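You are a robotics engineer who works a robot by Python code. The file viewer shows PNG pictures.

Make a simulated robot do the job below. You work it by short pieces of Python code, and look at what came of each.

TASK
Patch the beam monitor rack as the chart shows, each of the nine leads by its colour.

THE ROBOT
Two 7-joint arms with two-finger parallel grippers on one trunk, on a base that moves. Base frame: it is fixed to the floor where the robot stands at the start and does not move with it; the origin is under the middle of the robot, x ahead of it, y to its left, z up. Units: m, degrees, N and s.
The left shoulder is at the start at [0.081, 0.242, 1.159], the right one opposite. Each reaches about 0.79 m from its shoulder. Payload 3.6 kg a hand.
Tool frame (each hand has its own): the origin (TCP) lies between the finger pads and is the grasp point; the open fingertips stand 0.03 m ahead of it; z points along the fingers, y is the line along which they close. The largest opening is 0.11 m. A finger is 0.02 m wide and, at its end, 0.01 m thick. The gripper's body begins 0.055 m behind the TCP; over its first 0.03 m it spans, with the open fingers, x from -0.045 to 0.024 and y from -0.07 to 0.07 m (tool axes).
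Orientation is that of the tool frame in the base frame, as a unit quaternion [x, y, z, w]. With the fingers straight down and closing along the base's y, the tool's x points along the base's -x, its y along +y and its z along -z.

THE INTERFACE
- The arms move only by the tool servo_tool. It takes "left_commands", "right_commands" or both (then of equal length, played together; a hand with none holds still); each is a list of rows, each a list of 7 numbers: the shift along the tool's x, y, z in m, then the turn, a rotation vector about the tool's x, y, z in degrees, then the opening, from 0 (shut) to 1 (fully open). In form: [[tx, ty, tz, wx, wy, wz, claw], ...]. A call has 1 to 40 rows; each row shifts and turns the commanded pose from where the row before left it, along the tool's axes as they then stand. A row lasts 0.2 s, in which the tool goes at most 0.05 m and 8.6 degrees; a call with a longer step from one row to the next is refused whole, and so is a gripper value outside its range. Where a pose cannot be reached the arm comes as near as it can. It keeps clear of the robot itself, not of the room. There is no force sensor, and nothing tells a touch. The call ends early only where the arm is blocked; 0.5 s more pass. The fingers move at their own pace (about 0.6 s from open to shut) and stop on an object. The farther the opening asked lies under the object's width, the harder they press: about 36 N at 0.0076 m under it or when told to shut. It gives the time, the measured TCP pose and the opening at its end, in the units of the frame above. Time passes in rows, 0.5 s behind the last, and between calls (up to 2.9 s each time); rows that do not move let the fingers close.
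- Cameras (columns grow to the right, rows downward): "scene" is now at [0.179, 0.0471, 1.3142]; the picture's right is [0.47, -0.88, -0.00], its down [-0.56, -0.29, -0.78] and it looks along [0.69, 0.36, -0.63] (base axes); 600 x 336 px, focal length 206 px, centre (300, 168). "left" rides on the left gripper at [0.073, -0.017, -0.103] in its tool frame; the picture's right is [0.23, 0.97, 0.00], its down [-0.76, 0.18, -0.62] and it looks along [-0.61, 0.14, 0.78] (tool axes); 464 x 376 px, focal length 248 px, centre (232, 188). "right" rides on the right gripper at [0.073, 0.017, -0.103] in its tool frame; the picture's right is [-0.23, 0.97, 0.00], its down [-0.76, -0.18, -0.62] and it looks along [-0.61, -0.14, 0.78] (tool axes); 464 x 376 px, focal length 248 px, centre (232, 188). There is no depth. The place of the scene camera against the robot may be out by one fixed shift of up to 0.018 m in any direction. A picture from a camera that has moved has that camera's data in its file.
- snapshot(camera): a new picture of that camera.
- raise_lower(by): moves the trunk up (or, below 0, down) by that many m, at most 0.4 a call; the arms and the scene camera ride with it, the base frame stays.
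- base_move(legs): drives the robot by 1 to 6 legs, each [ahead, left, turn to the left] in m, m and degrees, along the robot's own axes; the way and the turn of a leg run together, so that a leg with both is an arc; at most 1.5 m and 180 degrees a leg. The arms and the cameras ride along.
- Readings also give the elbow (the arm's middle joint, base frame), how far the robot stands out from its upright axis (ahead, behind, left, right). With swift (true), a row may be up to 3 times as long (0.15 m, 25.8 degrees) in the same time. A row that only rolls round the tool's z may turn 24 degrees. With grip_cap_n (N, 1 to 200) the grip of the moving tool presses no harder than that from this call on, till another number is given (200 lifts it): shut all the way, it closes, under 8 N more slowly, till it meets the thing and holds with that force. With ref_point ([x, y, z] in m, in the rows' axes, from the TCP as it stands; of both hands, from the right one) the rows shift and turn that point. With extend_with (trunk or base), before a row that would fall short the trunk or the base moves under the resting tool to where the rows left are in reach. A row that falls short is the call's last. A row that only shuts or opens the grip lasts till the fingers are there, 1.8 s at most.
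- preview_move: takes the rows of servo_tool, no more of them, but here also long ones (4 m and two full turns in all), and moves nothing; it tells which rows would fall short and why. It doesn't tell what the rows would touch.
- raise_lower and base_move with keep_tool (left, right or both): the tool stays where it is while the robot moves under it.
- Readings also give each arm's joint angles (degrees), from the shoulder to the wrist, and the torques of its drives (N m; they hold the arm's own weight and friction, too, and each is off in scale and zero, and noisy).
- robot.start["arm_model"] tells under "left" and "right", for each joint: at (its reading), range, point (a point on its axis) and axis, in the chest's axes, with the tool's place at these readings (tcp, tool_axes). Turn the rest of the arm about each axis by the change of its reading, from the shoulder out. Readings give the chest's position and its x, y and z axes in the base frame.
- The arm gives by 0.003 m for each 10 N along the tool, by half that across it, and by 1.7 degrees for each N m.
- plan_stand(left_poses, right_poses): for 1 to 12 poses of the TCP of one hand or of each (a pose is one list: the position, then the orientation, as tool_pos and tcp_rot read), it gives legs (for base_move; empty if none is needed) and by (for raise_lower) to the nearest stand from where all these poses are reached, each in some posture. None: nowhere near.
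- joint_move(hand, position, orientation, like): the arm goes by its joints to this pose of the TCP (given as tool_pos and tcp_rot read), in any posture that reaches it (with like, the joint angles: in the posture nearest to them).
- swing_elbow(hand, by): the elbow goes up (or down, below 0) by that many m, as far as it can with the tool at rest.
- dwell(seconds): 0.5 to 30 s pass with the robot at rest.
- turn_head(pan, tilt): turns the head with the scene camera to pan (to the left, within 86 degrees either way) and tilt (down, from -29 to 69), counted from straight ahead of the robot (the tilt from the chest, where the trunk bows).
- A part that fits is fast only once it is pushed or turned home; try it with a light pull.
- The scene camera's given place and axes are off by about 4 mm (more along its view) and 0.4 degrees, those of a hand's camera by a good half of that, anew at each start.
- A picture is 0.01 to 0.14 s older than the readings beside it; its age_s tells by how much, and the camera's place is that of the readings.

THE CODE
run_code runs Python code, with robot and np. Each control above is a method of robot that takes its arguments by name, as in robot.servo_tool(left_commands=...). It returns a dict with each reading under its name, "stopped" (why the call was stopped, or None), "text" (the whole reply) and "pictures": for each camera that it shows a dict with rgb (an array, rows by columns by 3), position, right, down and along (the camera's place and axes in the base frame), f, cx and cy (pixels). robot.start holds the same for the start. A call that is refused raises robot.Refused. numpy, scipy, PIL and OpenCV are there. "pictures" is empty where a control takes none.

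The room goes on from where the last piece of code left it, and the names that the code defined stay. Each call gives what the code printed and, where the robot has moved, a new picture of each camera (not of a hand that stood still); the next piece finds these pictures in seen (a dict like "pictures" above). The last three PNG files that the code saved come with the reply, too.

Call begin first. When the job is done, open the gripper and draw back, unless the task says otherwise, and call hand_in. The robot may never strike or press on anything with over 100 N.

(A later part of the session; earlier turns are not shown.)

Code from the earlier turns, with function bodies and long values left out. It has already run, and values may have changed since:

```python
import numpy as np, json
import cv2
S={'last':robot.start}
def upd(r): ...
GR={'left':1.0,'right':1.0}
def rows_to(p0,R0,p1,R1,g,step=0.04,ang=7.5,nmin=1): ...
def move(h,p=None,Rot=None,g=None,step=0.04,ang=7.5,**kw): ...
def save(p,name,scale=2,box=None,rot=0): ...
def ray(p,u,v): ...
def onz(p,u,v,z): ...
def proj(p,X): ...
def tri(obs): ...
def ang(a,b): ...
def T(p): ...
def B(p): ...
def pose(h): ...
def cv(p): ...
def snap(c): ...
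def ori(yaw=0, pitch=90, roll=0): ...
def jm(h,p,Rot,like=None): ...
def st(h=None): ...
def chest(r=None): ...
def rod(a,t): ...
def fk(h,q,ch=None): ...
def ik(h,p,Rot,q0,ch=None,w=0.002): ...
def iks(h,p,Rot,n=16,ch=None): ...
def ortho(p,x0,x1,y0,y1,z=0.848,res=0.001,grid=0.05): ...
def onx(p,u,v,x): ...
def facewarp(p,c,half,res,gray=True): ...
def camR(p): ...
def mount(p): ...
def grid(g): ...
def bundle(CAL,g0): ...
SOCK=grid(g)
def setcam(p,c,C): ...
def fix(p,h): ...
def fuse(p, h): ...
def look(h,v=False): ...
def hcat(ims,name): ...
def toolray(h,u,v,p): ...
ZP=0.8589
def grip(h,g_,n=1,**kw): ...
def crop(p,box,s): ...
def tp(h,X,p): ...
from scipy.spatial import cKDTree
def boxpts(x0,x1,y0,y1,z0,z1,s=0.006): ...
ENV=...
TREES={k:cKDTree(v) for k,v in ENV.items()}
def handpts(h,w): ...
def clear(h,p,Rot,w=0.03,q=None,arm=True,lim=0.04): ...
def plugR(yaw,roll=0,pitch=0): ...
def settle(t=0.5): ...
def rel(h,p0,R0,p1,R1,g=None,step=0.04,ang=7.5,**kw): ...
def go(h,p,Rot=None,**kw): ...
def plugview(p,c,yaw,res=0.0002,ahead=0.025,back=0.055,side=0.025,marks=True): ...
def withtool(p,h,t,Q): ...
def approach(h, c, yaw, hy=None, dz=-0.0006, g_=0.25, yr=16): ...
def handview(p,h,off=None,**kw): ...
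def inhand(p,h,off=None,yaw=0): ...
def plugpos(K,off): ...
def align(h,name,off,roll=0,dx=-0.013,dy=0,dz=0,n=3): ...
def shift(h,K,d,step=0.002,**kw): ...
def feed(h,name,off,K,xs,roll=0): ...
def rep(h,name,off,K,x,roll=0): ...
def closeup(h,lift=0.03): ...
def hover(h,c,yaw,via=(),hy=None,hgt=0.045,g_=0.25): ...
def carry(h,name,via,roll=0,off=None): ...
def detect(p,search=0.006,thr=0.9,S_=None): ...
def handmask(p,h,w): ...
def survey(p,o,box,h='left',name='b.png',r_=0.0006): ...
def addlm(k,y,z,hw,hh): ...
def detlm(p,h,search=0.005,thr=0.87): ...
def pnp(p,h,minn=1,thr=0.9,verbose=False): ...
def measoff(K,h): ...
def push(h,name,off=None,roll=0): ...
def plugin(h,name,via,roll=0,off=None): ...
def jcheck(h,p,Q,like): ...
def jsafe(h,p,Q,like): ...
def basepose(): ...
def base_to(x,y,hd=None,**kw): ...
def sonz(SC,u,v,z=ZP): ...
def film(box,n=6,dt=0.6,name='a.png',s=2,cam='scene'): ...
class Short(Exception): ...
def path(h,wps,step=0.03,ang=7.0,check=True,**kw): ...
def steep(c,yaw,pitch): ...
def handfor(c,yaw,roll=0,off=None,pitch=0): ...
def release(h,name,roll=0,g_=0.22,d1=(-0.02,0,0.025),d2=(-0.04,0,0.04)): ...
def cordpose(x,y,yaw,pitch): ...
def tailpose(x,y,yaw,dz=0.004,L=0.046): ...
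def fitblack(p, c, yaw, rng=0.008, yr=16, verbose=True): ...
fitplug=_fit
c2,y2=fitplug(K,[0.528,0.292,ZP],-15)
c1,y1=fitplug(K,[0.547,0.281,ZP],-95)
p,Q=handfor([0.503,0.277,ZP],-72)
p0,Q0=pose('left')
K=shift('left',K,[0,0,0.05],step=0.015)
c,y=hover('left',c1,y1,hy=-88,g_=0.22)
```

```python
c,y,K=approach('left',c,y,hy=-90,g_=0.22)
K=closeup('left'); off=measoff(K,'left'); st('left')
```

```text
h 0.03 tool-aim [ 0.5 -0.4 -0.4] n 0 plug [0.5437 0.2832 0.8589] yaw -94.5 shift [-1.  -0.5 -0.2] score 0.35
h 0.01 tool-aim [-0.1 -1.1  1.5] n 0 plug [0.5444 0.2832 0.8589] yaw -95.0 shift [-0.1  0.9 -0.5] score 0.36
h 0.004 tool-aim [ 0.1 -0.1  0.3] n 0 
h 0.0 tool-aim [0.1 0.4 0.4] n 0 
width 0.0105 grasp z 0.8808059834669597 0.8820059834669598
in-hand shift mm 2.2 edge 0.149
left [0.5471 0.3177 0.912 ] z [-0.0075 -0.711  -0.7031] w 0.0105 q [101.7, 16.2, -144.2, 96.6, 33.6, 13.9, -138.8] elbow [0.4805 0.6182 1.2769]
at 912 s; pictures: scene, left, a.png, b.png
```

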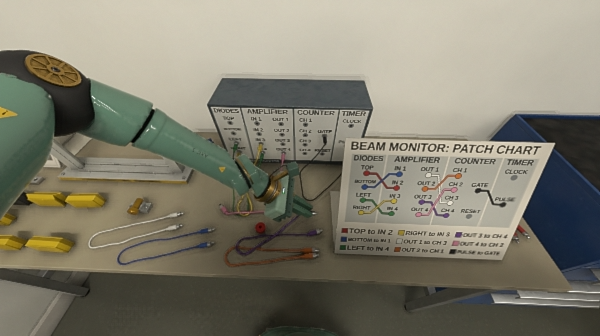

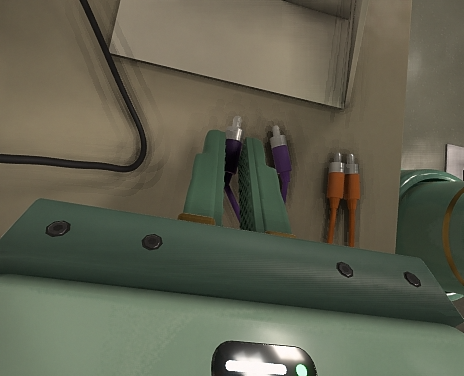

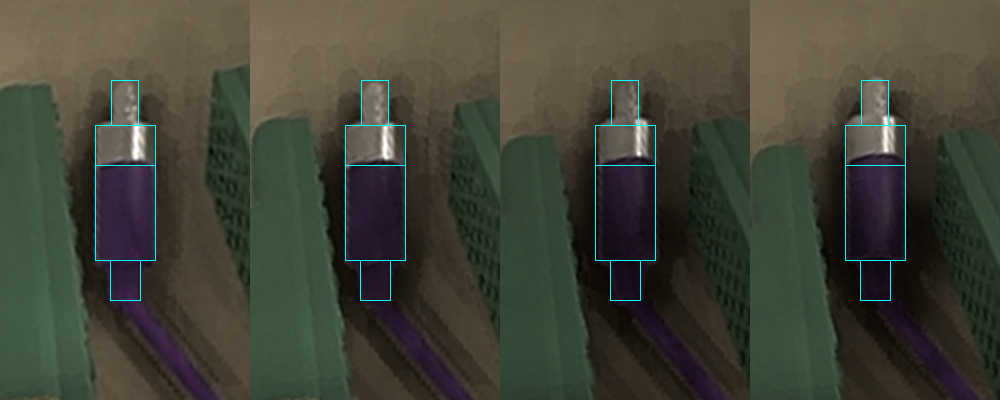

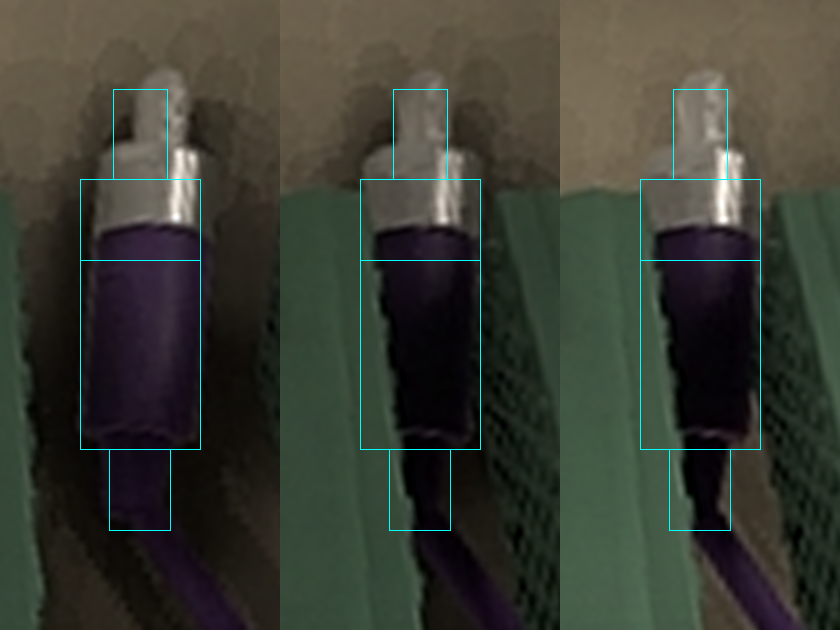

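```python
ROLL=-15
W_=[([0.555,0.34,1.0],ori(-70,45)),([0.62,0.345,1.0],ori(-20,45)),handfor(SOCK['CH4']+[-0.035,0.01,0.04],0,ROLL,off=off),handfor(SOCK['CH4']+[-0.022,0,0],0,ROLL,off=off)]
path('left',W_[:3],step=0.012,ang=4); settle(); st('left'); clear('left',*handfor(SOCK['CH4'],0,ROLL,off=off))
path('left',W_[3:],step=0.01); settle()
K=align('left','CH4',off,ROLL); off2=measoff(K,'left')
```

```text
left end [0.6855 0.3316 0.9659] err [-1.  -1.2 -1.2] 0.3 w 0.0105 q [82.4, 20.3, -104.2, 94.6, 45.9, -70.0, -54.9]
left [0.6855 0.3316 0.966 ] z [ 0.7079 -0.1811 -0.6827] w 0.0105 q [82.5, 20.3, -104.2, 94.6, 45.9, -70.0, -54.9] elbow [0.4712 0.6256 1.1889]
clear {'fing-rack': 6, 'cam-rack': 22} (array([ 72.,  16., -95.,  79.,  40., -63., -68.]), np.float64(0.0))
left end [0.6978 0.323  0.9273] err [-1.6  0.2  0.2] 0.5 w 0.0105 q [78.1, 16.4, -105.1, 85.7, 40.8, -64.5, -55.7]
aligned [-12.96  -0.86   0.8 ] n 10 ang 0.25
in-hand shift mm 2.1 edge 0.16
at 925 s; pictures: scene, left
```

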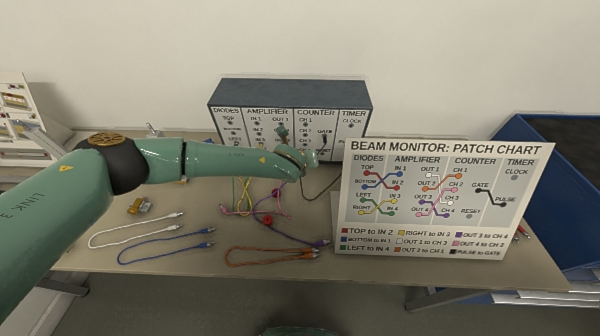

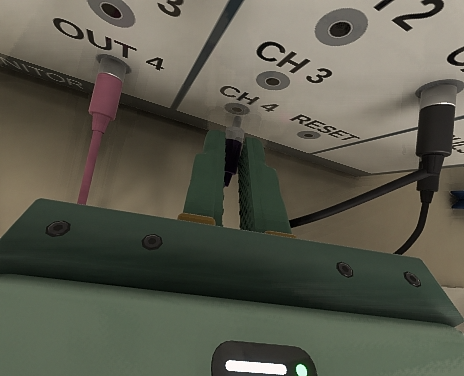

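```python
K,ok=push('left','CH4',off,ROLL)
if ok:
    K=release('left','CH4',ROLL)
    GR['left']=1.0
    path('left',[([0.60,0.38,1.06],ori(-15,50)),([0.51,0.40,1.03],ori(-30,48))]); settle(); K=look('left'); ortho(K,0.40,0.70,0.20,0.56,ZP,0.0005).save('b.png')
```

```text
seat -0.2 pull moved 0.05
-10.0>(-9.4 -0.2 -0.2)n11 -8.0>(-8.4 0.8 0.7)n11 -6.0>(-8.1 0.7 0.8)n11 -4.0>(-6.2 0.9 1.1)n11 -2.0>(-5.4 0.8 1.0)n11 0.0>(-4.4 0.7 1.0)n11 2.0>(-1.0 0.6 1.1)n10 4.0>(-0.3 0.6 1.1)n10 6.0>(-0.2 0.5 1.1)n9 -0.2>(-0.2 0.5 1.1)n10 -2.0>(-0.2 0.5 1.1)n10 2.4>(-0.3 0.5 1.2)n10 0.1>(-0.2 0.5 1.1)n10
CH4 OK
left end [0.5097 0.4008 1.0326] err [-0.3  0.8  2.6] 0.3 w 0.1101 q [93.5, 43.8, -110.6, 140.9, 52.1, -79.8, -73.9]
at 948 s; pictures: scene, left, a.png, b.png
```

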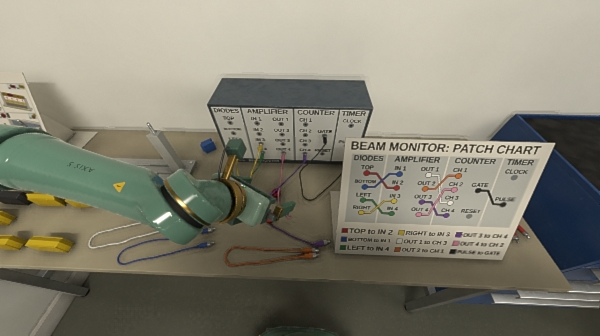

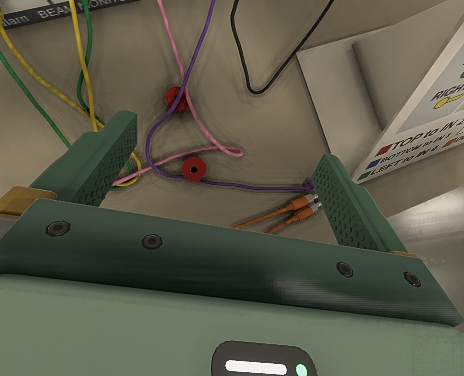

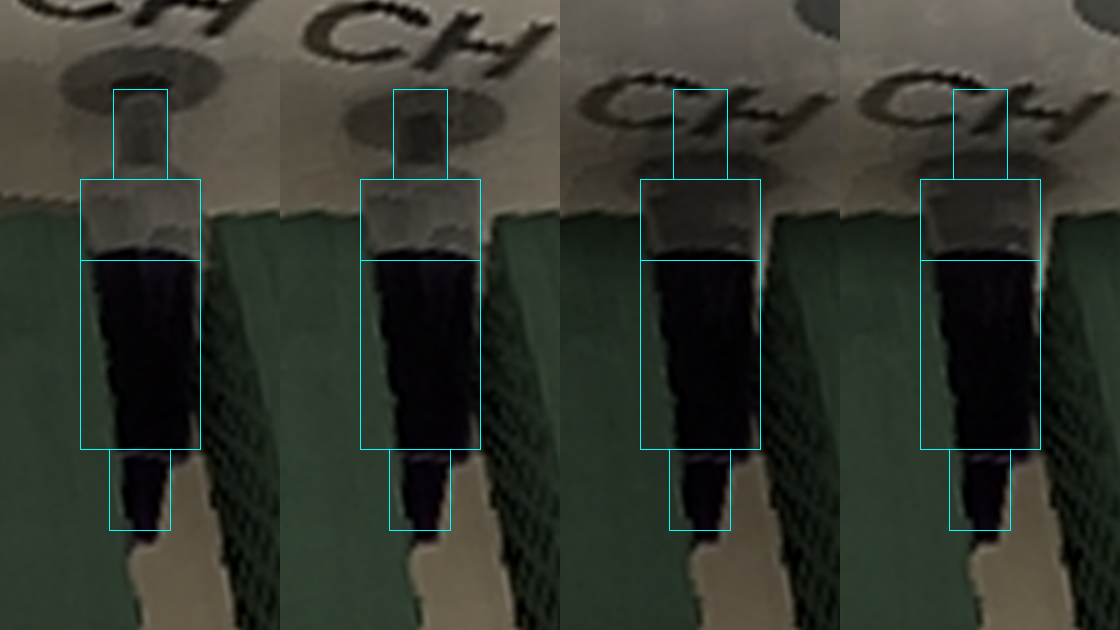

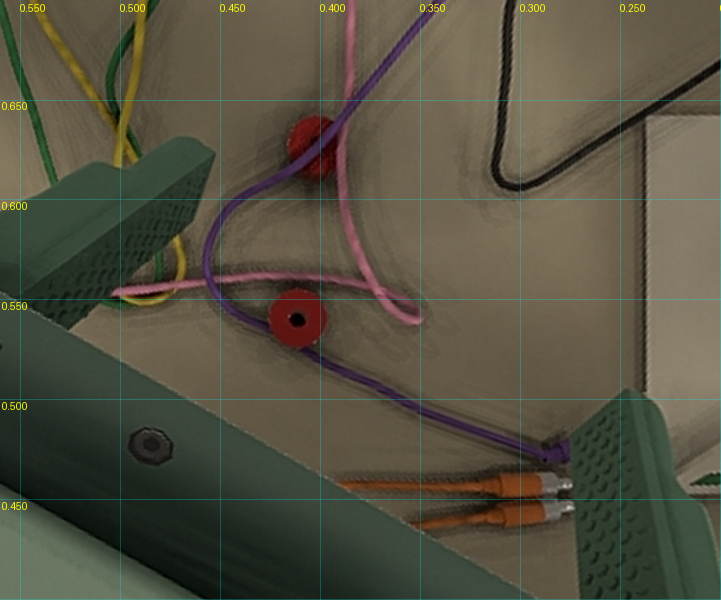

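```python
GR['left']=0.22
p,Q=handfor([0.478,0.255,ZP],-80); clear('left',p,Q)
path('left',[([0.48,0.34,0.98],ori(-60,45)),(p+[0,0.005,0.05],Q)],step=0.02); settle(); K=look('left'); ortho(K,0.42,0.53,0.21,0.33,ZP,0.00025,0.01).save('a.png')
```

```text
clear {'fing-chart': 25, 'body-table': 35} (array([  80.,   26., -123.,  110.,   28.,  -23., -126.]), np.float64(0.0))
left end [0.4708 0.2902 0.9304] err [-1.5 -2.2 -0.1] 0.2 w 0.0238 q [89.6, 27.1, -125.2, 117.9, 31.2, -24.9, -121.3]
at 950 s; pictures: scene, left, a.png
```

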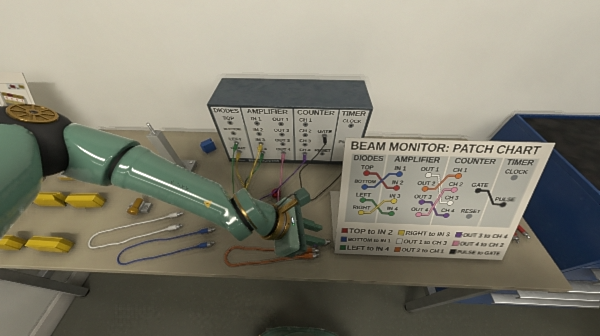

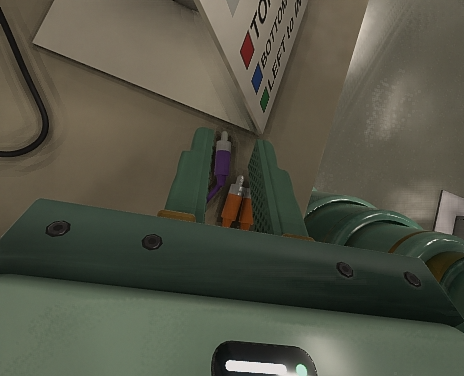

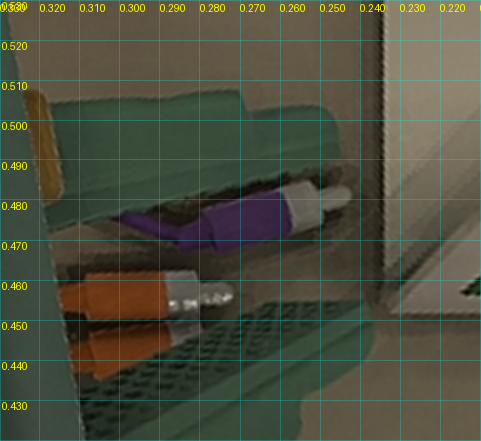

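```python
c,y=fitplug(K,[0.479,0.250,ZP],-75,rng=0.004,yr=8)
c,y,K=approach('left',c,y,hy=-82,g_=0.19,yr=8)
K=closeup('left'); off=measoff(K,'left')
```

```text
plug [0.4799 0.2511 0.8589] yaw -73.5 shift [-0.8  0.7  1.5] score 0.38
h 0.03 tool-aim [-0.1  1.6  0.5] n 0 plug [0.4793 0.2515 0.8589] yaw -74.9 shift [-0.6 -0.  -1.3] score 0.39
h 0.01 tool-aim [-0.3 -0.8 -0.5] n 0 plug [0.4794 0.2511 0.8589] yaw -76.4 shift [ 0.4  0.4 -1.6] score 0.35
h 0.004 tool-aim [ 0.   0.  -0.2] n 0 
h 0.0 tool-aim [ 0.   0.2 -0.1] n 0 
width 0.0107 grasp z 0.8794009505501837 0.8797827339404831
in-hand shift mm 2.6 edge 0.172
at 959 s; pictures: scene, left, a.png, b.png
```

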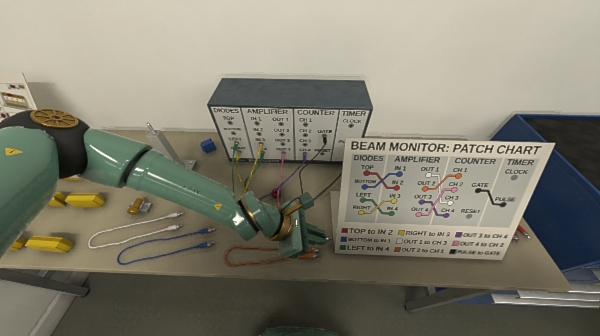

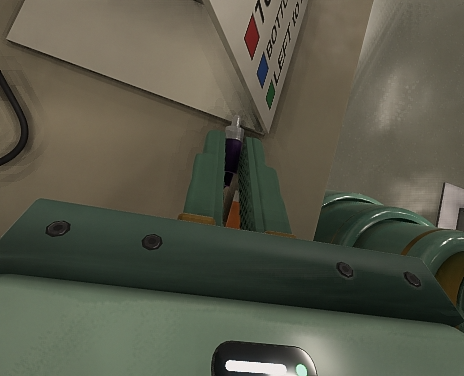

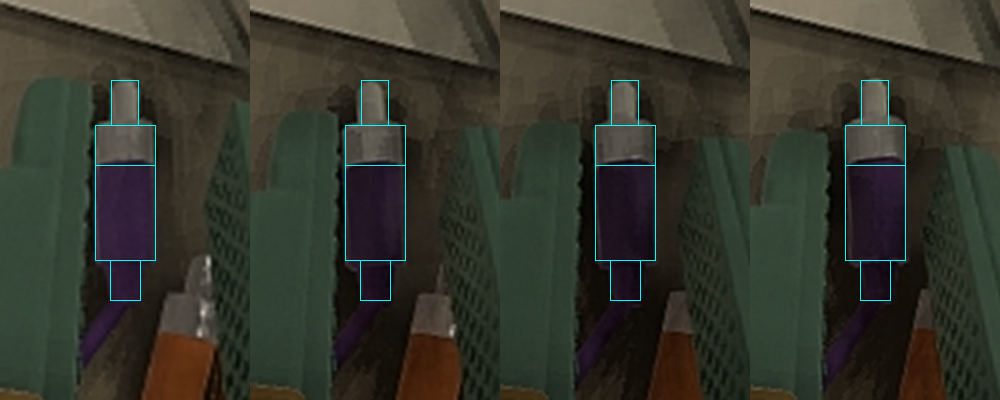

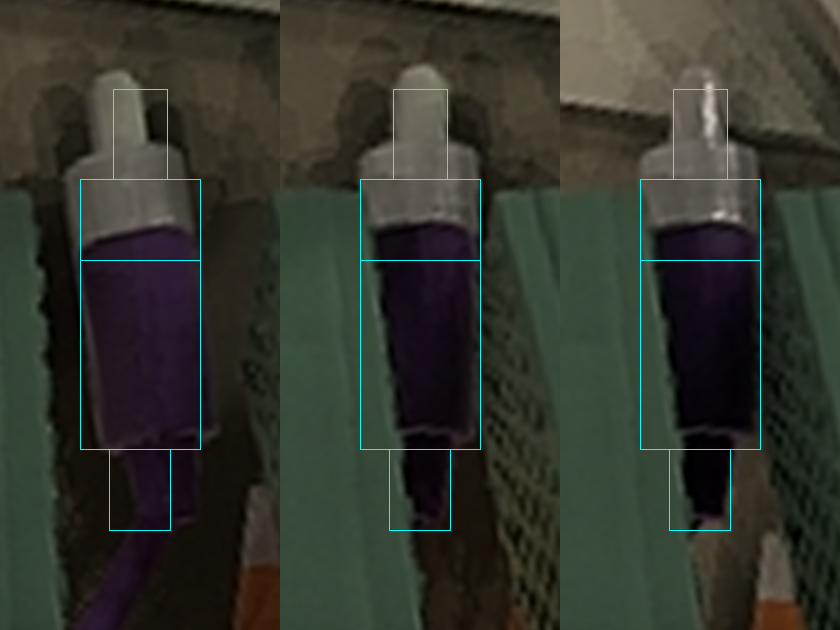

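```python
path('left',[([0.47,0.32,0.99],ori(-78,45)),([0.48,0.35,1.08],ori(-65,50)),([0.52,0.36,1.13],ori(-45,55))],step=0.01,ang=3); settle()
SC=snap('scene'); i1=crop(SC,(220,150,340,270),4)
K,ok=plugin('left','OUT3',[([0.62,0.37,1.10],ori(-15,50)),([0.66,0.385,1.02],ori(0,45))],off=off)
hcat([i1],'b.png')
```

```text
left end [0.5188 0.3605 1.1282] err [-1.2  0.5 -1.8] 0.6 w 0.0107 q [138.0, 28.0, -130.8, 133.2, 78.7, -38.7, -99.0]
left end [0.6975 0.3882 0.9695] err [1.5 0.3 1.5] 0.1 w 0.0107 q [98.2, 17.3, -124.3, 95.0, 55.5, -69.2, -53.1]
aligned [-11.7    0.44   0.41] n 16 ang 0.45
in-hand shift mm 2.4 edge 0.18
seat 0.51 pull moved 0.04
-10.0>(-10.3 -0.7 -0.1)n16 -8.0>(-7.9 -0.2 0.4)n15 -6.0>(-7.3 -0.2 0.5)n16 -4.0>(-6.3 -0.3 0.4)n14 -2.0>(-4.8 -0.3 0.3)n13 0.0>(-4.7 -0.3 0.3)n14 2.0>(-3.4 -0.3 0.2)n17 4.0>(0.5 -0.3 0.2)n15 6.0>(0.5 -0.4 0.2)n14 0.5>(0.5 -0.4 0.2)n14 -1.3>(0.5 -0.3 0.2)n14 3.1>(0.5 -0.4 0.2)n14 0.8>(0.5 -0.4 0.2)n14
OUT3 OK
at 994 s; pictures: scene, left, c.png, a.png, b.png
```

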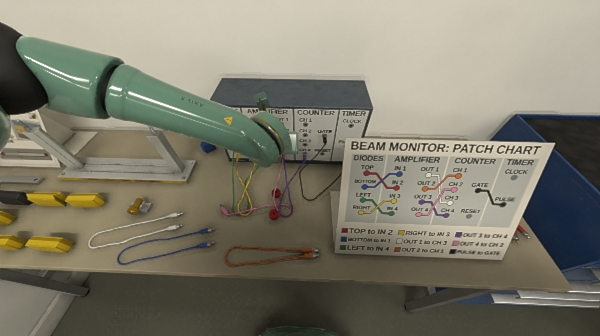

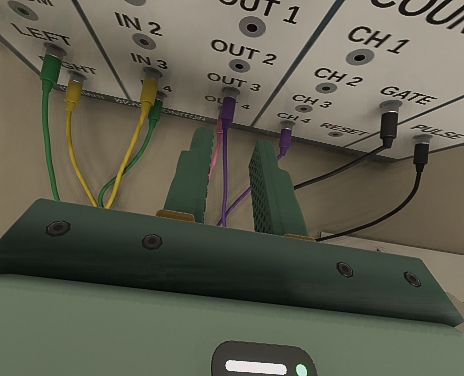

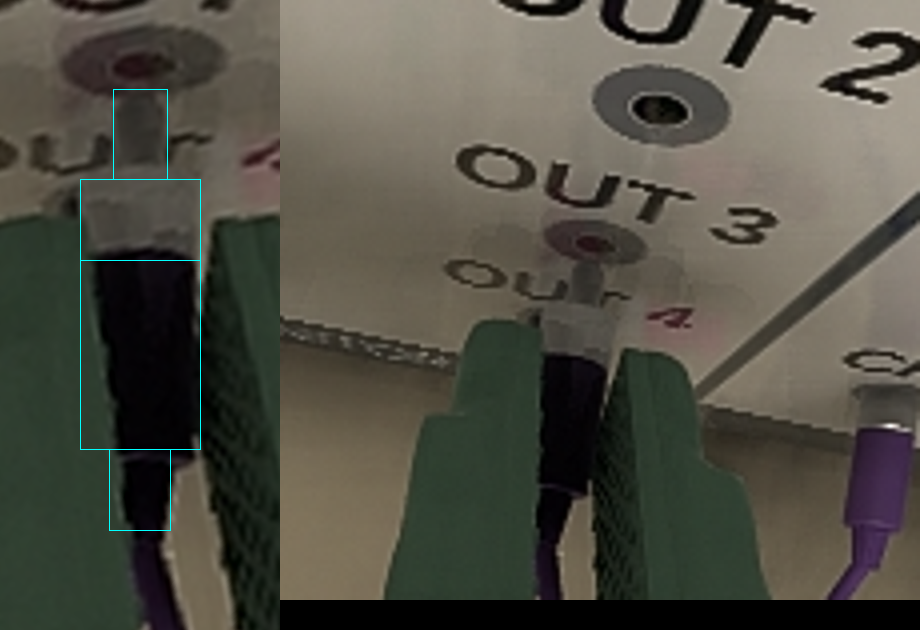

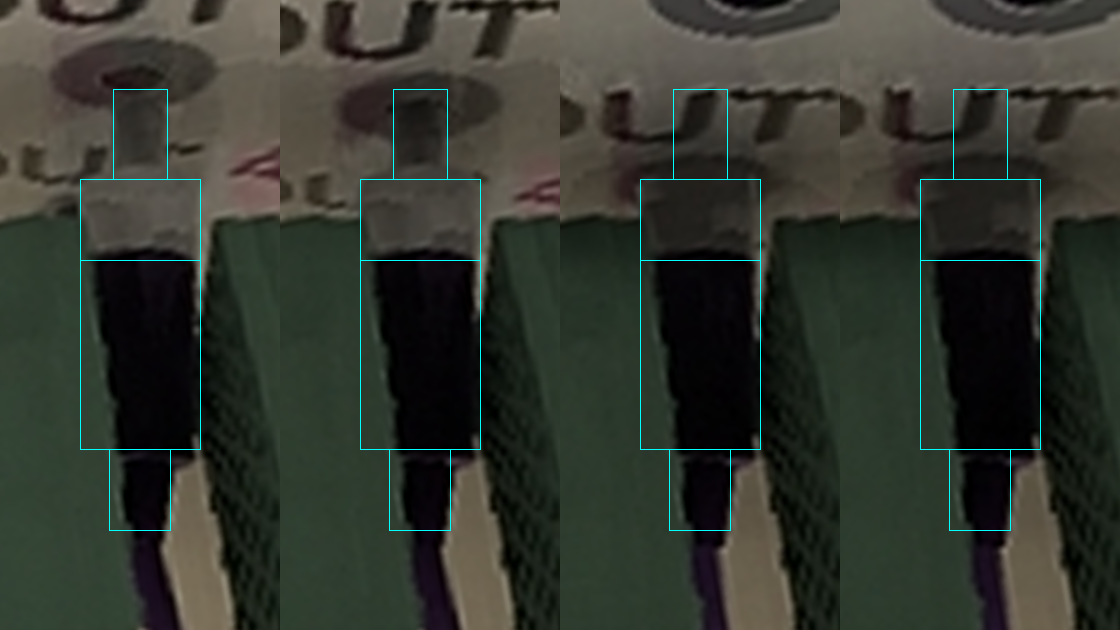

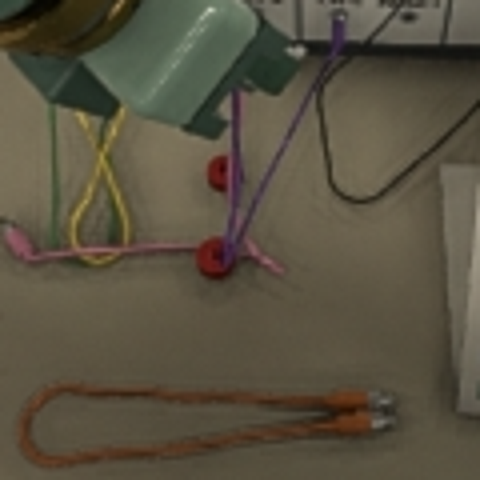

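```python
GR['left']=0.8
path('left',[([0.60,0.40,1.06],ori(0,50)),([0.53,0.42,0.98],ori(0,48))]); settle(); K=look('left',True); ortho(K,0.47,0.68,0.30,0.60,0.87,0.0003,0.01).save('a.png')
```

```text
left end [0.5287 0.4183 0.9798] err [-1.3 -1.7 -0.2] 0.2 w 0.0879 q [100.6, 25.2, -127.8, 132.5, 59.1, -98.0, -25.1]
at 997 s; pictures: scene, left, a.png
```

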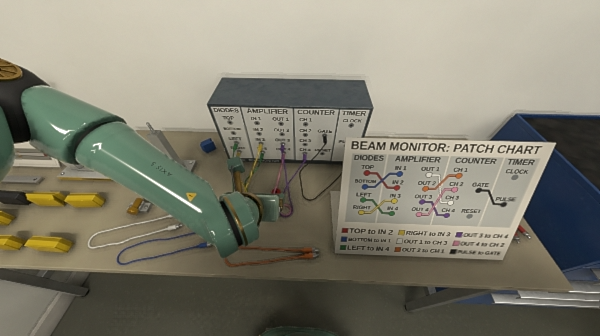

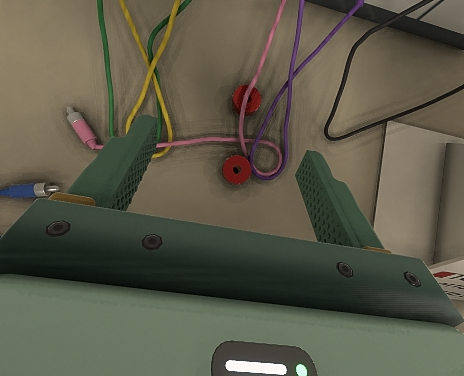

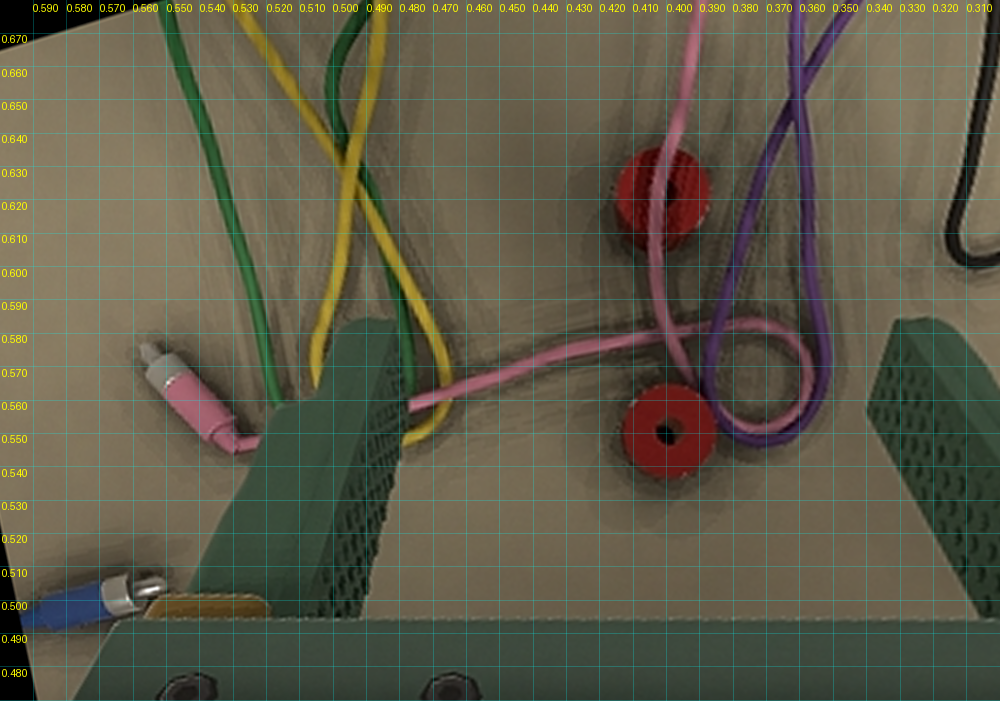

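```python
GR['left']=0.36; Qs=ori(-45,90); ps=np.array([0.550,0.399,0.889]); clear('left',ps,Qs,w=0.04)
path('left',[(ps+[-0.01,0,0.09],ori(-25,70)),(ps+[0,0,0.035],Qs)],step=0.02); settle(); K=look('left'); i1=crop(K,(130,20,350,220),2)
rel('left',*K['tool'],ps,Qs,step=0.008); settle(); K=look('left'); i2=crop(K,(130,20,350,220),2)
hcat([i1,i2],'a.png')
```

```text
clear {'fing-spools': 19} (array([  94.,   20., -123.,   96.,  103.,  -67., -127.]), np.float64(0.0))
left end [0.5488 0.4018 0.924 ] err [-1.2  2.8  0. ] 0.2 w 0.0399 q [99.9, 20.2, -124.8, 100.2, 106.7, -66.5, -127.3]
at 1001 s; pictures: scene, left, a.png
```

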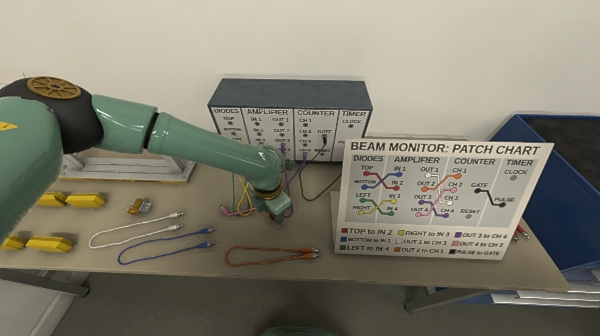

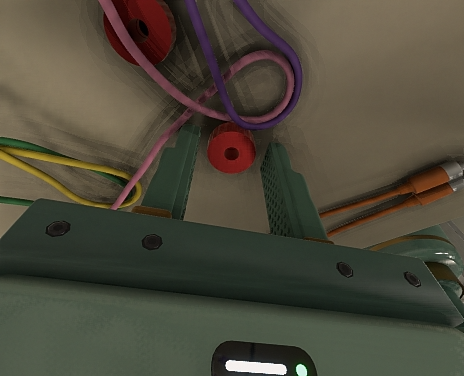

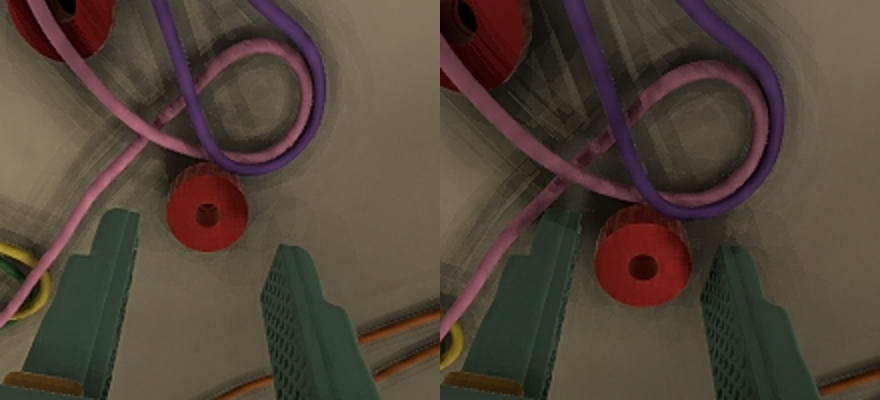

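```python
print(grip('left',0.27),grip('left',0.15,2)); settle(); K=look('left')
assert S['last']['left_width']>0.024
t,Q=K['tool']; d=np.array([0.506-0.550,0.431-0.399,0])
rel('left',t,Q,t+0.2*d+[0,0,0.003],Q,step=0.005); rel('left',t+0.2*d+[0,0,0.003],Q,t+d+[0,0,0.003],Q,step=0.008); rel('left',t+d+[0,0,0.003],Q,t+d+[0,0,-0.0003],Q,step=0.002); settle()
grip('left',0.4,2); settle(); K=look('left'); K=shift('left',K,[0,0,0.05],step=0.015)
GR['left']=0.8
path('left',[([0.51,0.47,1.0],ori(0,60)),([0.50,0.49,0.98],ori(20,48))]); settle(); K=look('left',True); ortho(K,0.46,0.66,0.36,0.62,0.862,0.0004,0.05).save('a.png')
c,y=fitplug(K,[0.573,0.555,ZP],40)
```

```text
0.0297 0.0261
left end [0.5027 0.4886 0.979 ] err [ 2.7 -1.4 -1. ] 0.4 w 0.0879 q [98.0, 31.8, -127.7, 137.9, 71.9, -116.5, -3.2]
plug [0.5729 0.5595 0.8589] yaw 41.8 shift [2.9 2.9 1.8] score 0.24
at 1013 s; pictures: scene, left, a.png
```

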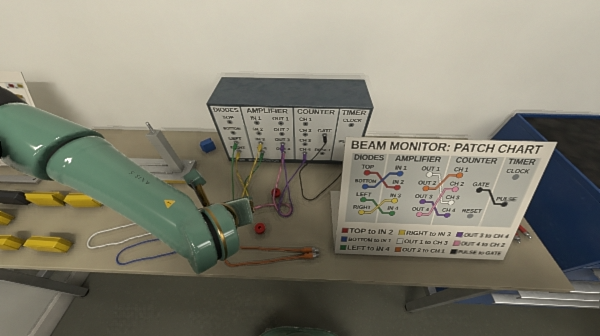

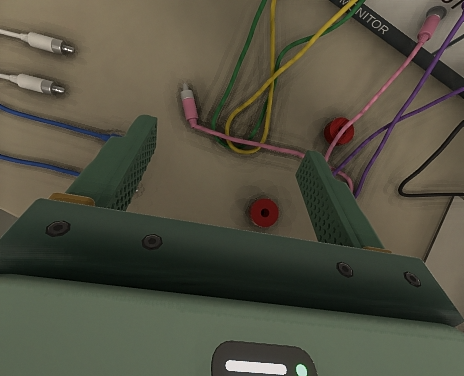

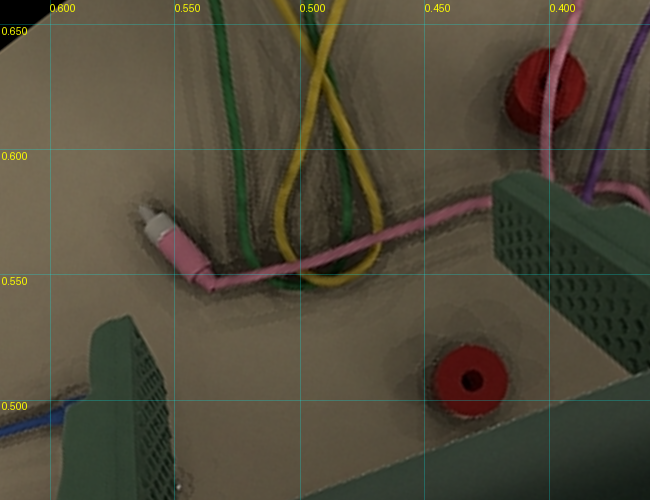

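```python
c,y=hover('left',c,y,g_=0.2)
c,y,K=approach('left',c,y,g_=0.2)
K=closeup('left'); off=measoff(K,'left')
```

```text
clear {'body-spools': 17, 'body-table': 35} (array([  71.,   36., -112.,  113.,   65., -123.,   -3.]), np.float64(0.0))
left end [0.5462 0.5381 0.9251] err [-2.2  0.6 -0.4] 0.4 w 0.0221 q [88.5, 32.1, -125.5, 119.5, 75.6, -119.1, 5.0]
plug [0.5722 0.5596 0.8589] yaw 43.4 shift [-0.5  0.   1.5] score 0.28
h 0.03 tool-aim [ 0.8  1.  -0.4] n 0 plug [0.572  0.5594 0.8589] yaw 43.1 shift [-0.3  0.1 -0.2] score 0.31
h 0.01 tool-aim [ 0.8  0.3 -0. ] n 0 plug [0.5724 0.5589 0.8589] yaw 41.4 shift [-0.1 -0.  -1.7] score 0.25
h 0.004 tool-aim [0.3 0.  0. ] n 0 
h 0.0 tool-aim [ 0.2  0.  -0.1] n 0 
width 0.011 grasp z 0.8796400434363975 0.8801400434363974
in-hand shift mm 1.3 edge 0.089
at 1024 s; pictures: scene, left, a.png, b.png
```

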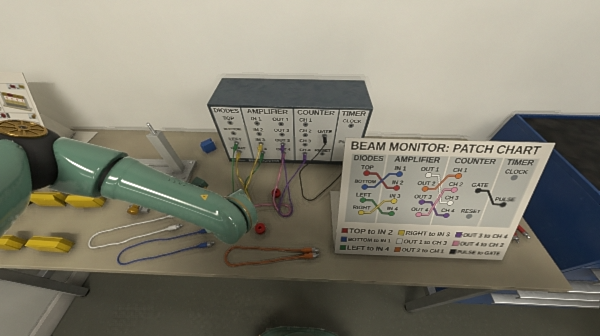

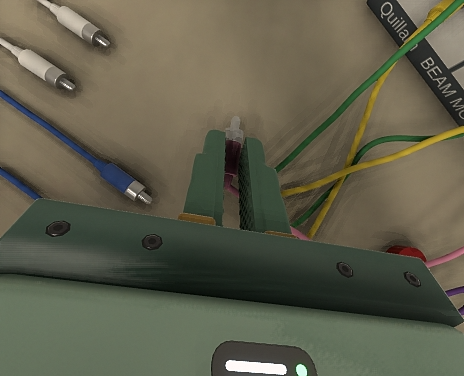

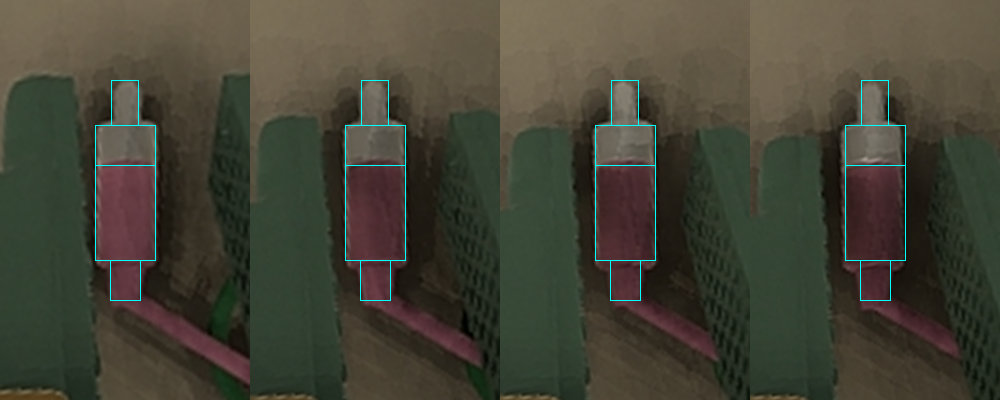

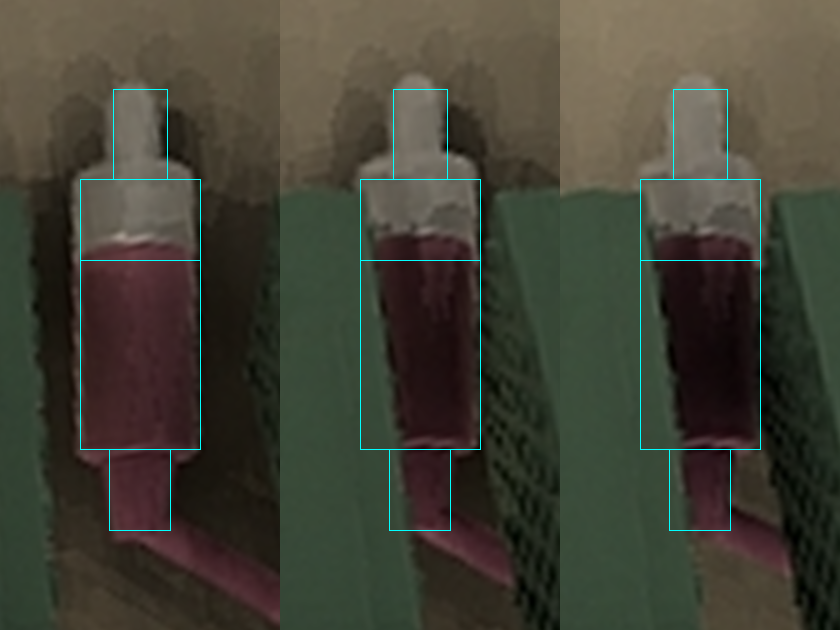

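```python
ims=[]
path('left',[([0.52,0.53,0.99],ori(35,50)),([0.50,0.52,1.07],ori(30,62))],step=0.007,ang=3); settle(); ims.append(crop(snap('scene'),(220,130,340,260),3))
path('left',[([0.49,0.52,1.14],ori(25,68))],step=0.005,ang=3); settle(); ims.append(crop(snap('scene'),(220,130,340,260),3))
hcat(ims,'a.png')
```

```text
left end [0.5002 0.5196 1.0692] err [ 0.2 -0.4 -0.8] 0.2 w 0.011 q [109.0, 46.4, -110.9, 140.0, 101.2, -111.9, -18.4]
left end [0.49   0.5204 1.1419] err [-0.   0.4  1.9] 0.3 w 0.011 q [119.6, 51.6, -103.1, 139.4, 120.5, -111.1, -32.2]
at 1034 s; pictures: scene, left, a.png
```

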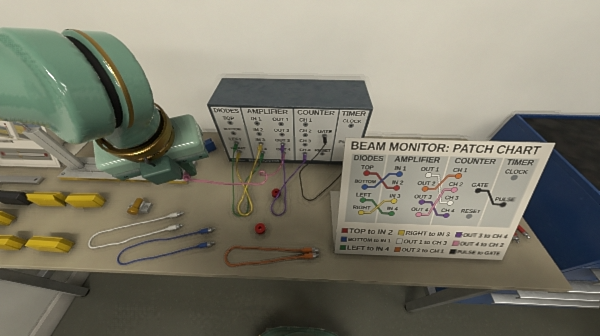

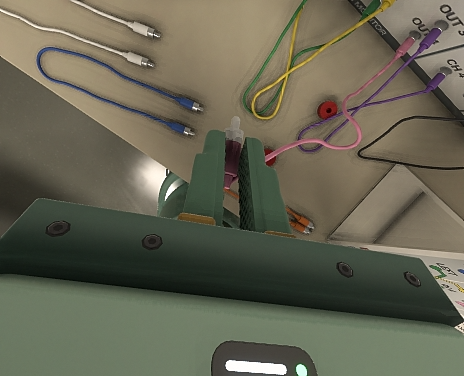

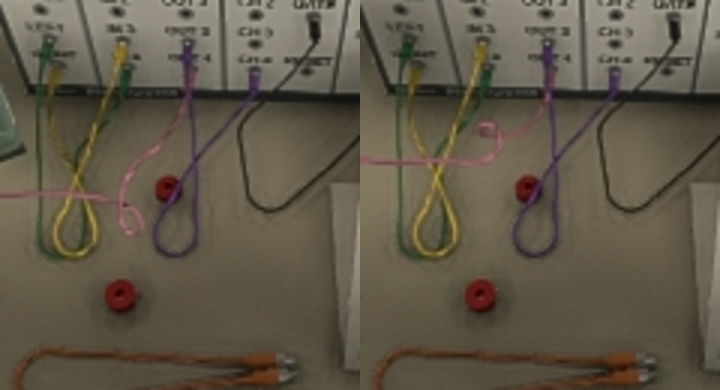

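```python
def plugin(h,name,via,roll=0,off=None,pre=(-0.045,0.008,0.015),d1=(-0.015,0,0.028),d2=(-0.03,0,0.05)):
    K=look(h); o0=measoff(K,h); off=o0 if off is None else off
    W_=list(via)+[handfor(SOCK[name]+np.array(pre),0,roll,off=off),handfor(SOCK[name]+[-0.022,0,0],0,roll,off=off)]
    path(h,W_,step=0.012,ang=4); settle(); K=align(h,name,off,roll); o1=measoff(K,h); ok=False
    if abs(o1[0]-o0[0])<0.001 and S['last'][h+'_width']>0.009:
        K,ok=push(h,name,off,roll)
        if ok: K=release(h,name,roll,d1=d1,d2=d2)
    return K,ok
K,ok=plugin('left','CH2',[([0.54,0.42,1.16],ori(10,58)),([0.61,0.36,1.10],ori(0,48))],roll=-12)
```

```text
in-hand shift mm 1.3 edge 0.088
left end [0.7026 0.3211 1.0059] err [ 2.2 -0.6 -1.6] 0.2 w 0.011 q [85.3, 17.9, -100.0, 92.1, 54.0, -74.7, -60.7]
aligned [-13.13   0.77   0.1 ] n 13 ang 0.5
in-hand shift mm 1.3 edge 0.122
seat 0.12 pull moved 0.02
-10.0>(-9.3 -0.7 -1.0)n14 -8.0>(-8.1 -0.4 -0.3)n14 -6.0>(-7.5 -0.5 -0.4)n14 -4.0>(-6.4 -0.5 -0.4)n13 -2.0>(-5.2 -0.5 -0.4)n13 0.0>(-4.8 -0.4 -0.3)n12 2.0>(-3.5 -0.5 -0.3)n11 4.0>(0.1 -0.4 -0.2)n11 6.0>(0.1 -0.4 -0.2)n11 0.1>(0.1 -0.4 -0.2)n11 -1.7>(0.1 -0.4 -0.2)n11 2.7>(0.1 -0.4 -0.2)n11 0.4>(0.1 -0.4 -0.2)n11
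CH2 OK
at 1064 s; pictures: scene, left, a.png, b.png
```

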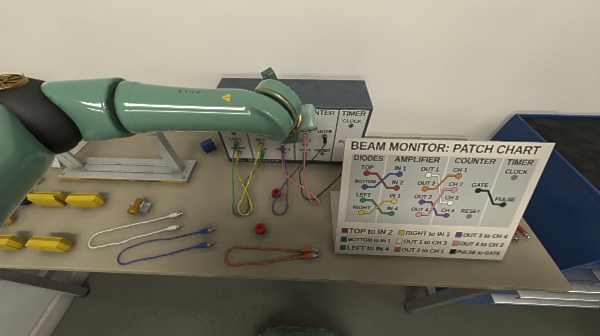

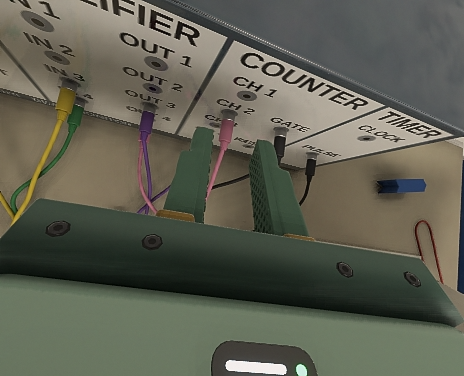

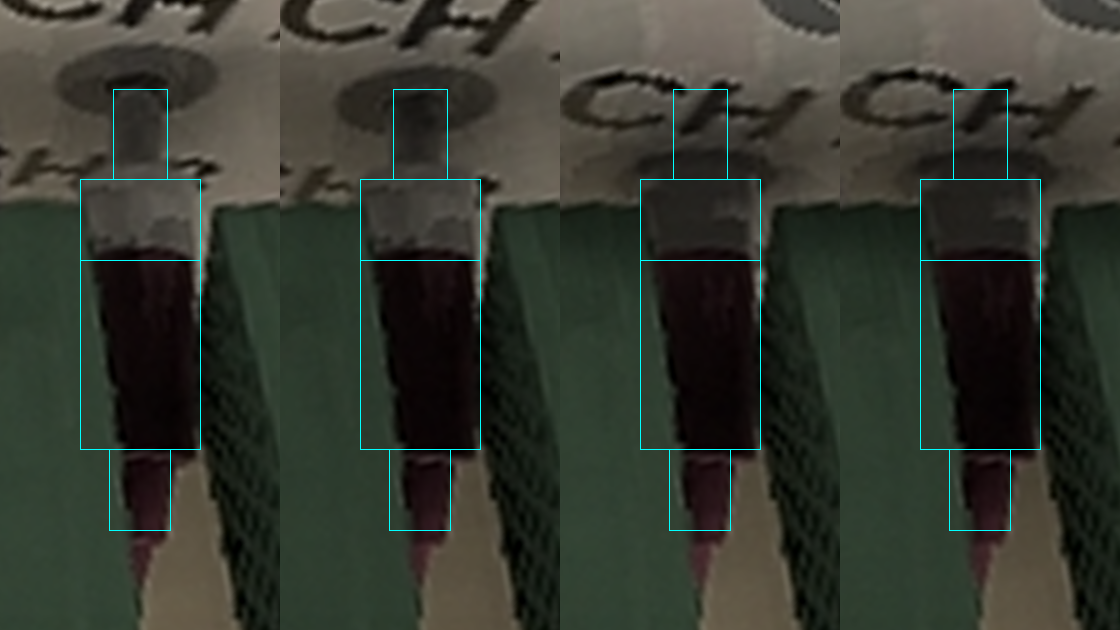

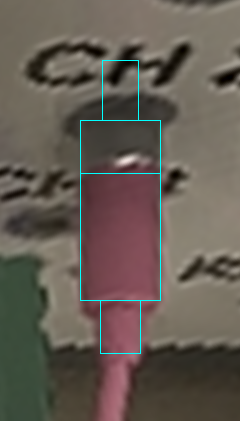

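```python
GR['left']=1.0
path('left',[([0.60,0.50,1.12],ori(0,50))]); base_to(0.10,0.42,0)
path('left',[([0.56,0.68,1.05],ori(0,50)),([0.53,0.74,0.99],ori(0,50))]); settle(); V1=look('left')
path('left',[([0.50,0.86,0.99],ori(-20,45))]); settle(); V2=look('left')
hcat([ortho(V1,0.48,0.62,0.62,0.88,0.86,0.0004,0.02),ortho(V2,0.48,0.62,0.74,0.88,0.86,0.0004,0.02)],'a.png')
```

```text
left end [0.6018 0.4979 1.1182] err [ 1.8 -2.1 -1.8] 0.3 w 0.1099 q [102.4, 51.6, -98.3, 129.8, 80.1, -94.1, -67.7]
base (array([0.1   , 0.4198]), 0.1999999999999993) took 1.9 [0.506, 0.294, 0.533, 0.606]
left end [0.5298 0.74   0.9896] err [-0.2 -0.  -0.4] 0.2 w 0.1099 q [82.7, 76.3, -105.5, 132.3, 45.2, -66.9, -83.4]
left end [0.4974 0.8581 0.9891] err [-2.6 -1.9 -0.9] 0.3 w 0.1099 q [75.4, 99.0, -100.8, 118.8, 77.0, -20.0, -167.9]
at 1072 s; pictures: scene, right, left, a.png
```

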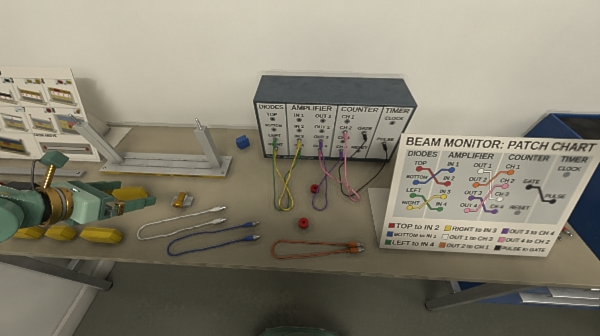

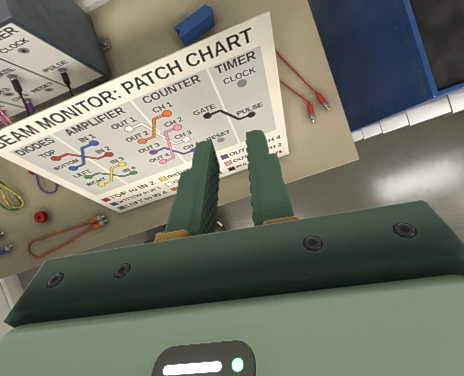

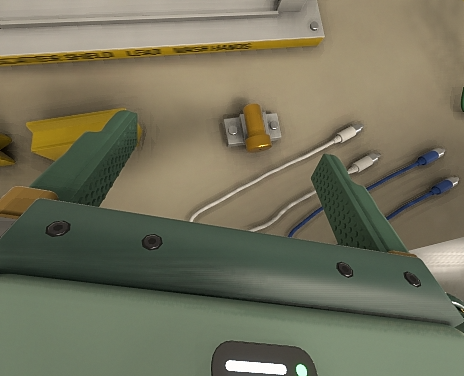

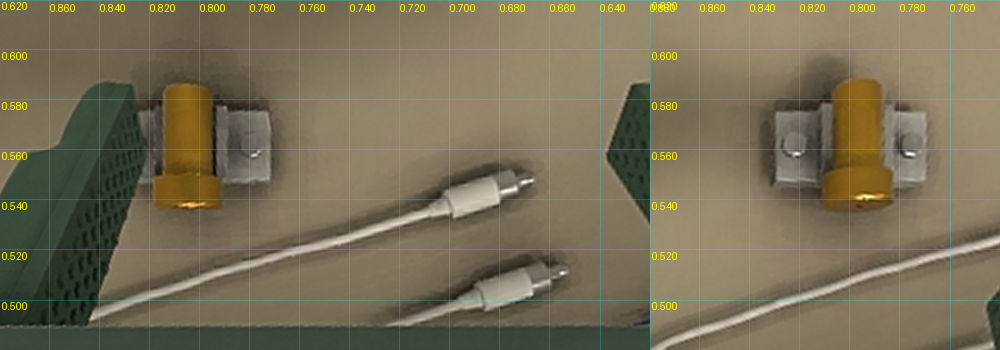

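```python
ENV['clamp']=boxpts(0.536,0.587,0.788,0.816,0.853,0.889); TREES['clamp']=cKDTree(ENV['clamp'])
def fitwhite(p,c,yaw,rng=0.008,yr=16,verbose=True):
    src=np.asarray(p['rgb']).astype(np.float32).mean(2); c=np.array(c,float)
    ss,ts=np.meshgrid(np.arange(-0.038,0.0125,0.0005),np.arange(-0.009,0.0091,0.0005),indexing='ij')
    tpl=np.full(ss.shape,0.0,np.float32); tpl[(abs(ts)<0.0057)&(ss<-0.0075)&(ss>-0.0275)]=1; tpl[(abs(ts)<0.003)&(ss<=-0.0275)]=0.8; tpl[(abs(ts)<0.0057)&(ss>=-0.0075)&(ss<0.0005)]=0.7; tpl[(abs(ts)<0.0025)&(ss>=0.0005)&(ss<0.009)]=0.6; tpl[(abs(ts)>=0.0025)&(ss>0.0005)]=0.15
    tpl=cv2.GaussianBlur(tpl,(0,0),1.2); tpl=(tpl-tpl.mean())/tpl.std()
    a0=np.array([np.cos(np.radians(yaw)),np.sin(np.radians(yaw)),0]); l0=np.array([-a0[1],a0[0],0])
    def ax(x): y=np.radians(yaw+x[2]); a=np.array([np.cos(y),np.sin(y),0]); return a,np.array([-a[1],a[0],0])
    def at(x): return c+a0*(x[0]*0.001-0.015)+l0*x[1]*0.001+ax(x)[0]*0.015
    def cost(x):
        a,l=ax(x); uv=proj(p,(at(x)+ss[...,None]*a+ts[...,None]*l).reshape(-1,3)).astype(np.float32)
        v=cv2.remap(src,uv[None,:,0]-0.5,uv[None,:,1]-0.5,cv2.INTER_LINEAR).reshape(ss.shape); return -float((tpl*(v-v.mean())/v.std()).mean())
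    R_=rng*1000; b=min((cost([a,b,y]),a,b,y) for a in np.arange(-R_,R_+.1,2) for b in np.arange(-R_,R_+.1,2) for y in np.arange(-yr,yr+.1,8))
    from scipy.optimize import minimize
    s=minimize(cost,b[1:],method='Nelder-Mead',options=dict(initial_simplex=np.array(b[1:])+np.r_[np.zeros((1,3)),np.diag([1,1,4])],xatol=0.03,fatol=1e-4))
    print('plug',at(s.x),'yaw',round(yaw+s.x[2],1),'shift',np.round(s.x,1),'score',round(-s.fun,2)); return at(s.x),yaw+s.x[2]
fitplug=fitwhite
c,y=fitplug(V1,[0.546,0.674,ZP],-73)
aa=lambda y:np.array([np.cos(np.radians(y)),np.sin(np.radians(y)),0])
HY=y+25; p,Q=handfor(c-0.018*aa(y)+0.018*aa(HY),HY); clear('left',p,Q); GR['left']=0.29
path('left',[([0.51,0.76,1.0],ori(-30,45)),(p+[0,0,0.045],Q)],step=0.02); st('left')
c,y,K=approach('left',c,y,hy=HY,g_=0.29,yr=8)
```

```text
plug [0.5469 0.6741 0.8589] yaw -71.4 shift [0.1 0.5 1.6] score 0.85
clear {'fing-clamp': 37, 'body-clamp': 7, 'body-table': 35} (array([  87.,   66., -130.,  107.,    2.,   -4., -108.]), np.float64(0.0))
left end [0.5331 0.702  0.9259] err [2.2 0.  0.4] 0.3 w 0.0317 q [84.4, 72.9, -118.1, 113.5, 70.3, -14.0, -173.5]
left [0.5331 0.702  0.9259] z [ 0.4841 -0.5129 -0.7089] w 0.0317 q [84.4, 72.9, -118.1, 113.5, 70.3, -14.0, -173.5] elbow [0.2624 0.9512 1.224 ]
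h 0.03 tool-aim [-0.4  1.4 -1.7] n 0 plug [0.5455 0.6739 0.8589] yaw -71.6 shift [-0.3 -1.3 -0.2] score 0.73
h 0.01 tool-aim [ 0.2  0.3 -0.2] n 0 plug [0.5461 0.6745 0.8589] yaw -71.7 shift [-0.4  0.8 -0.2] score 0.62
h 0.004 tool-aim [ 0.3 -0.2  0.1] n 0 
h 0.0 tool-aim [0.3 0.2 0.2] n 0
at 1079 s; pictures: scene, left, a.png
```

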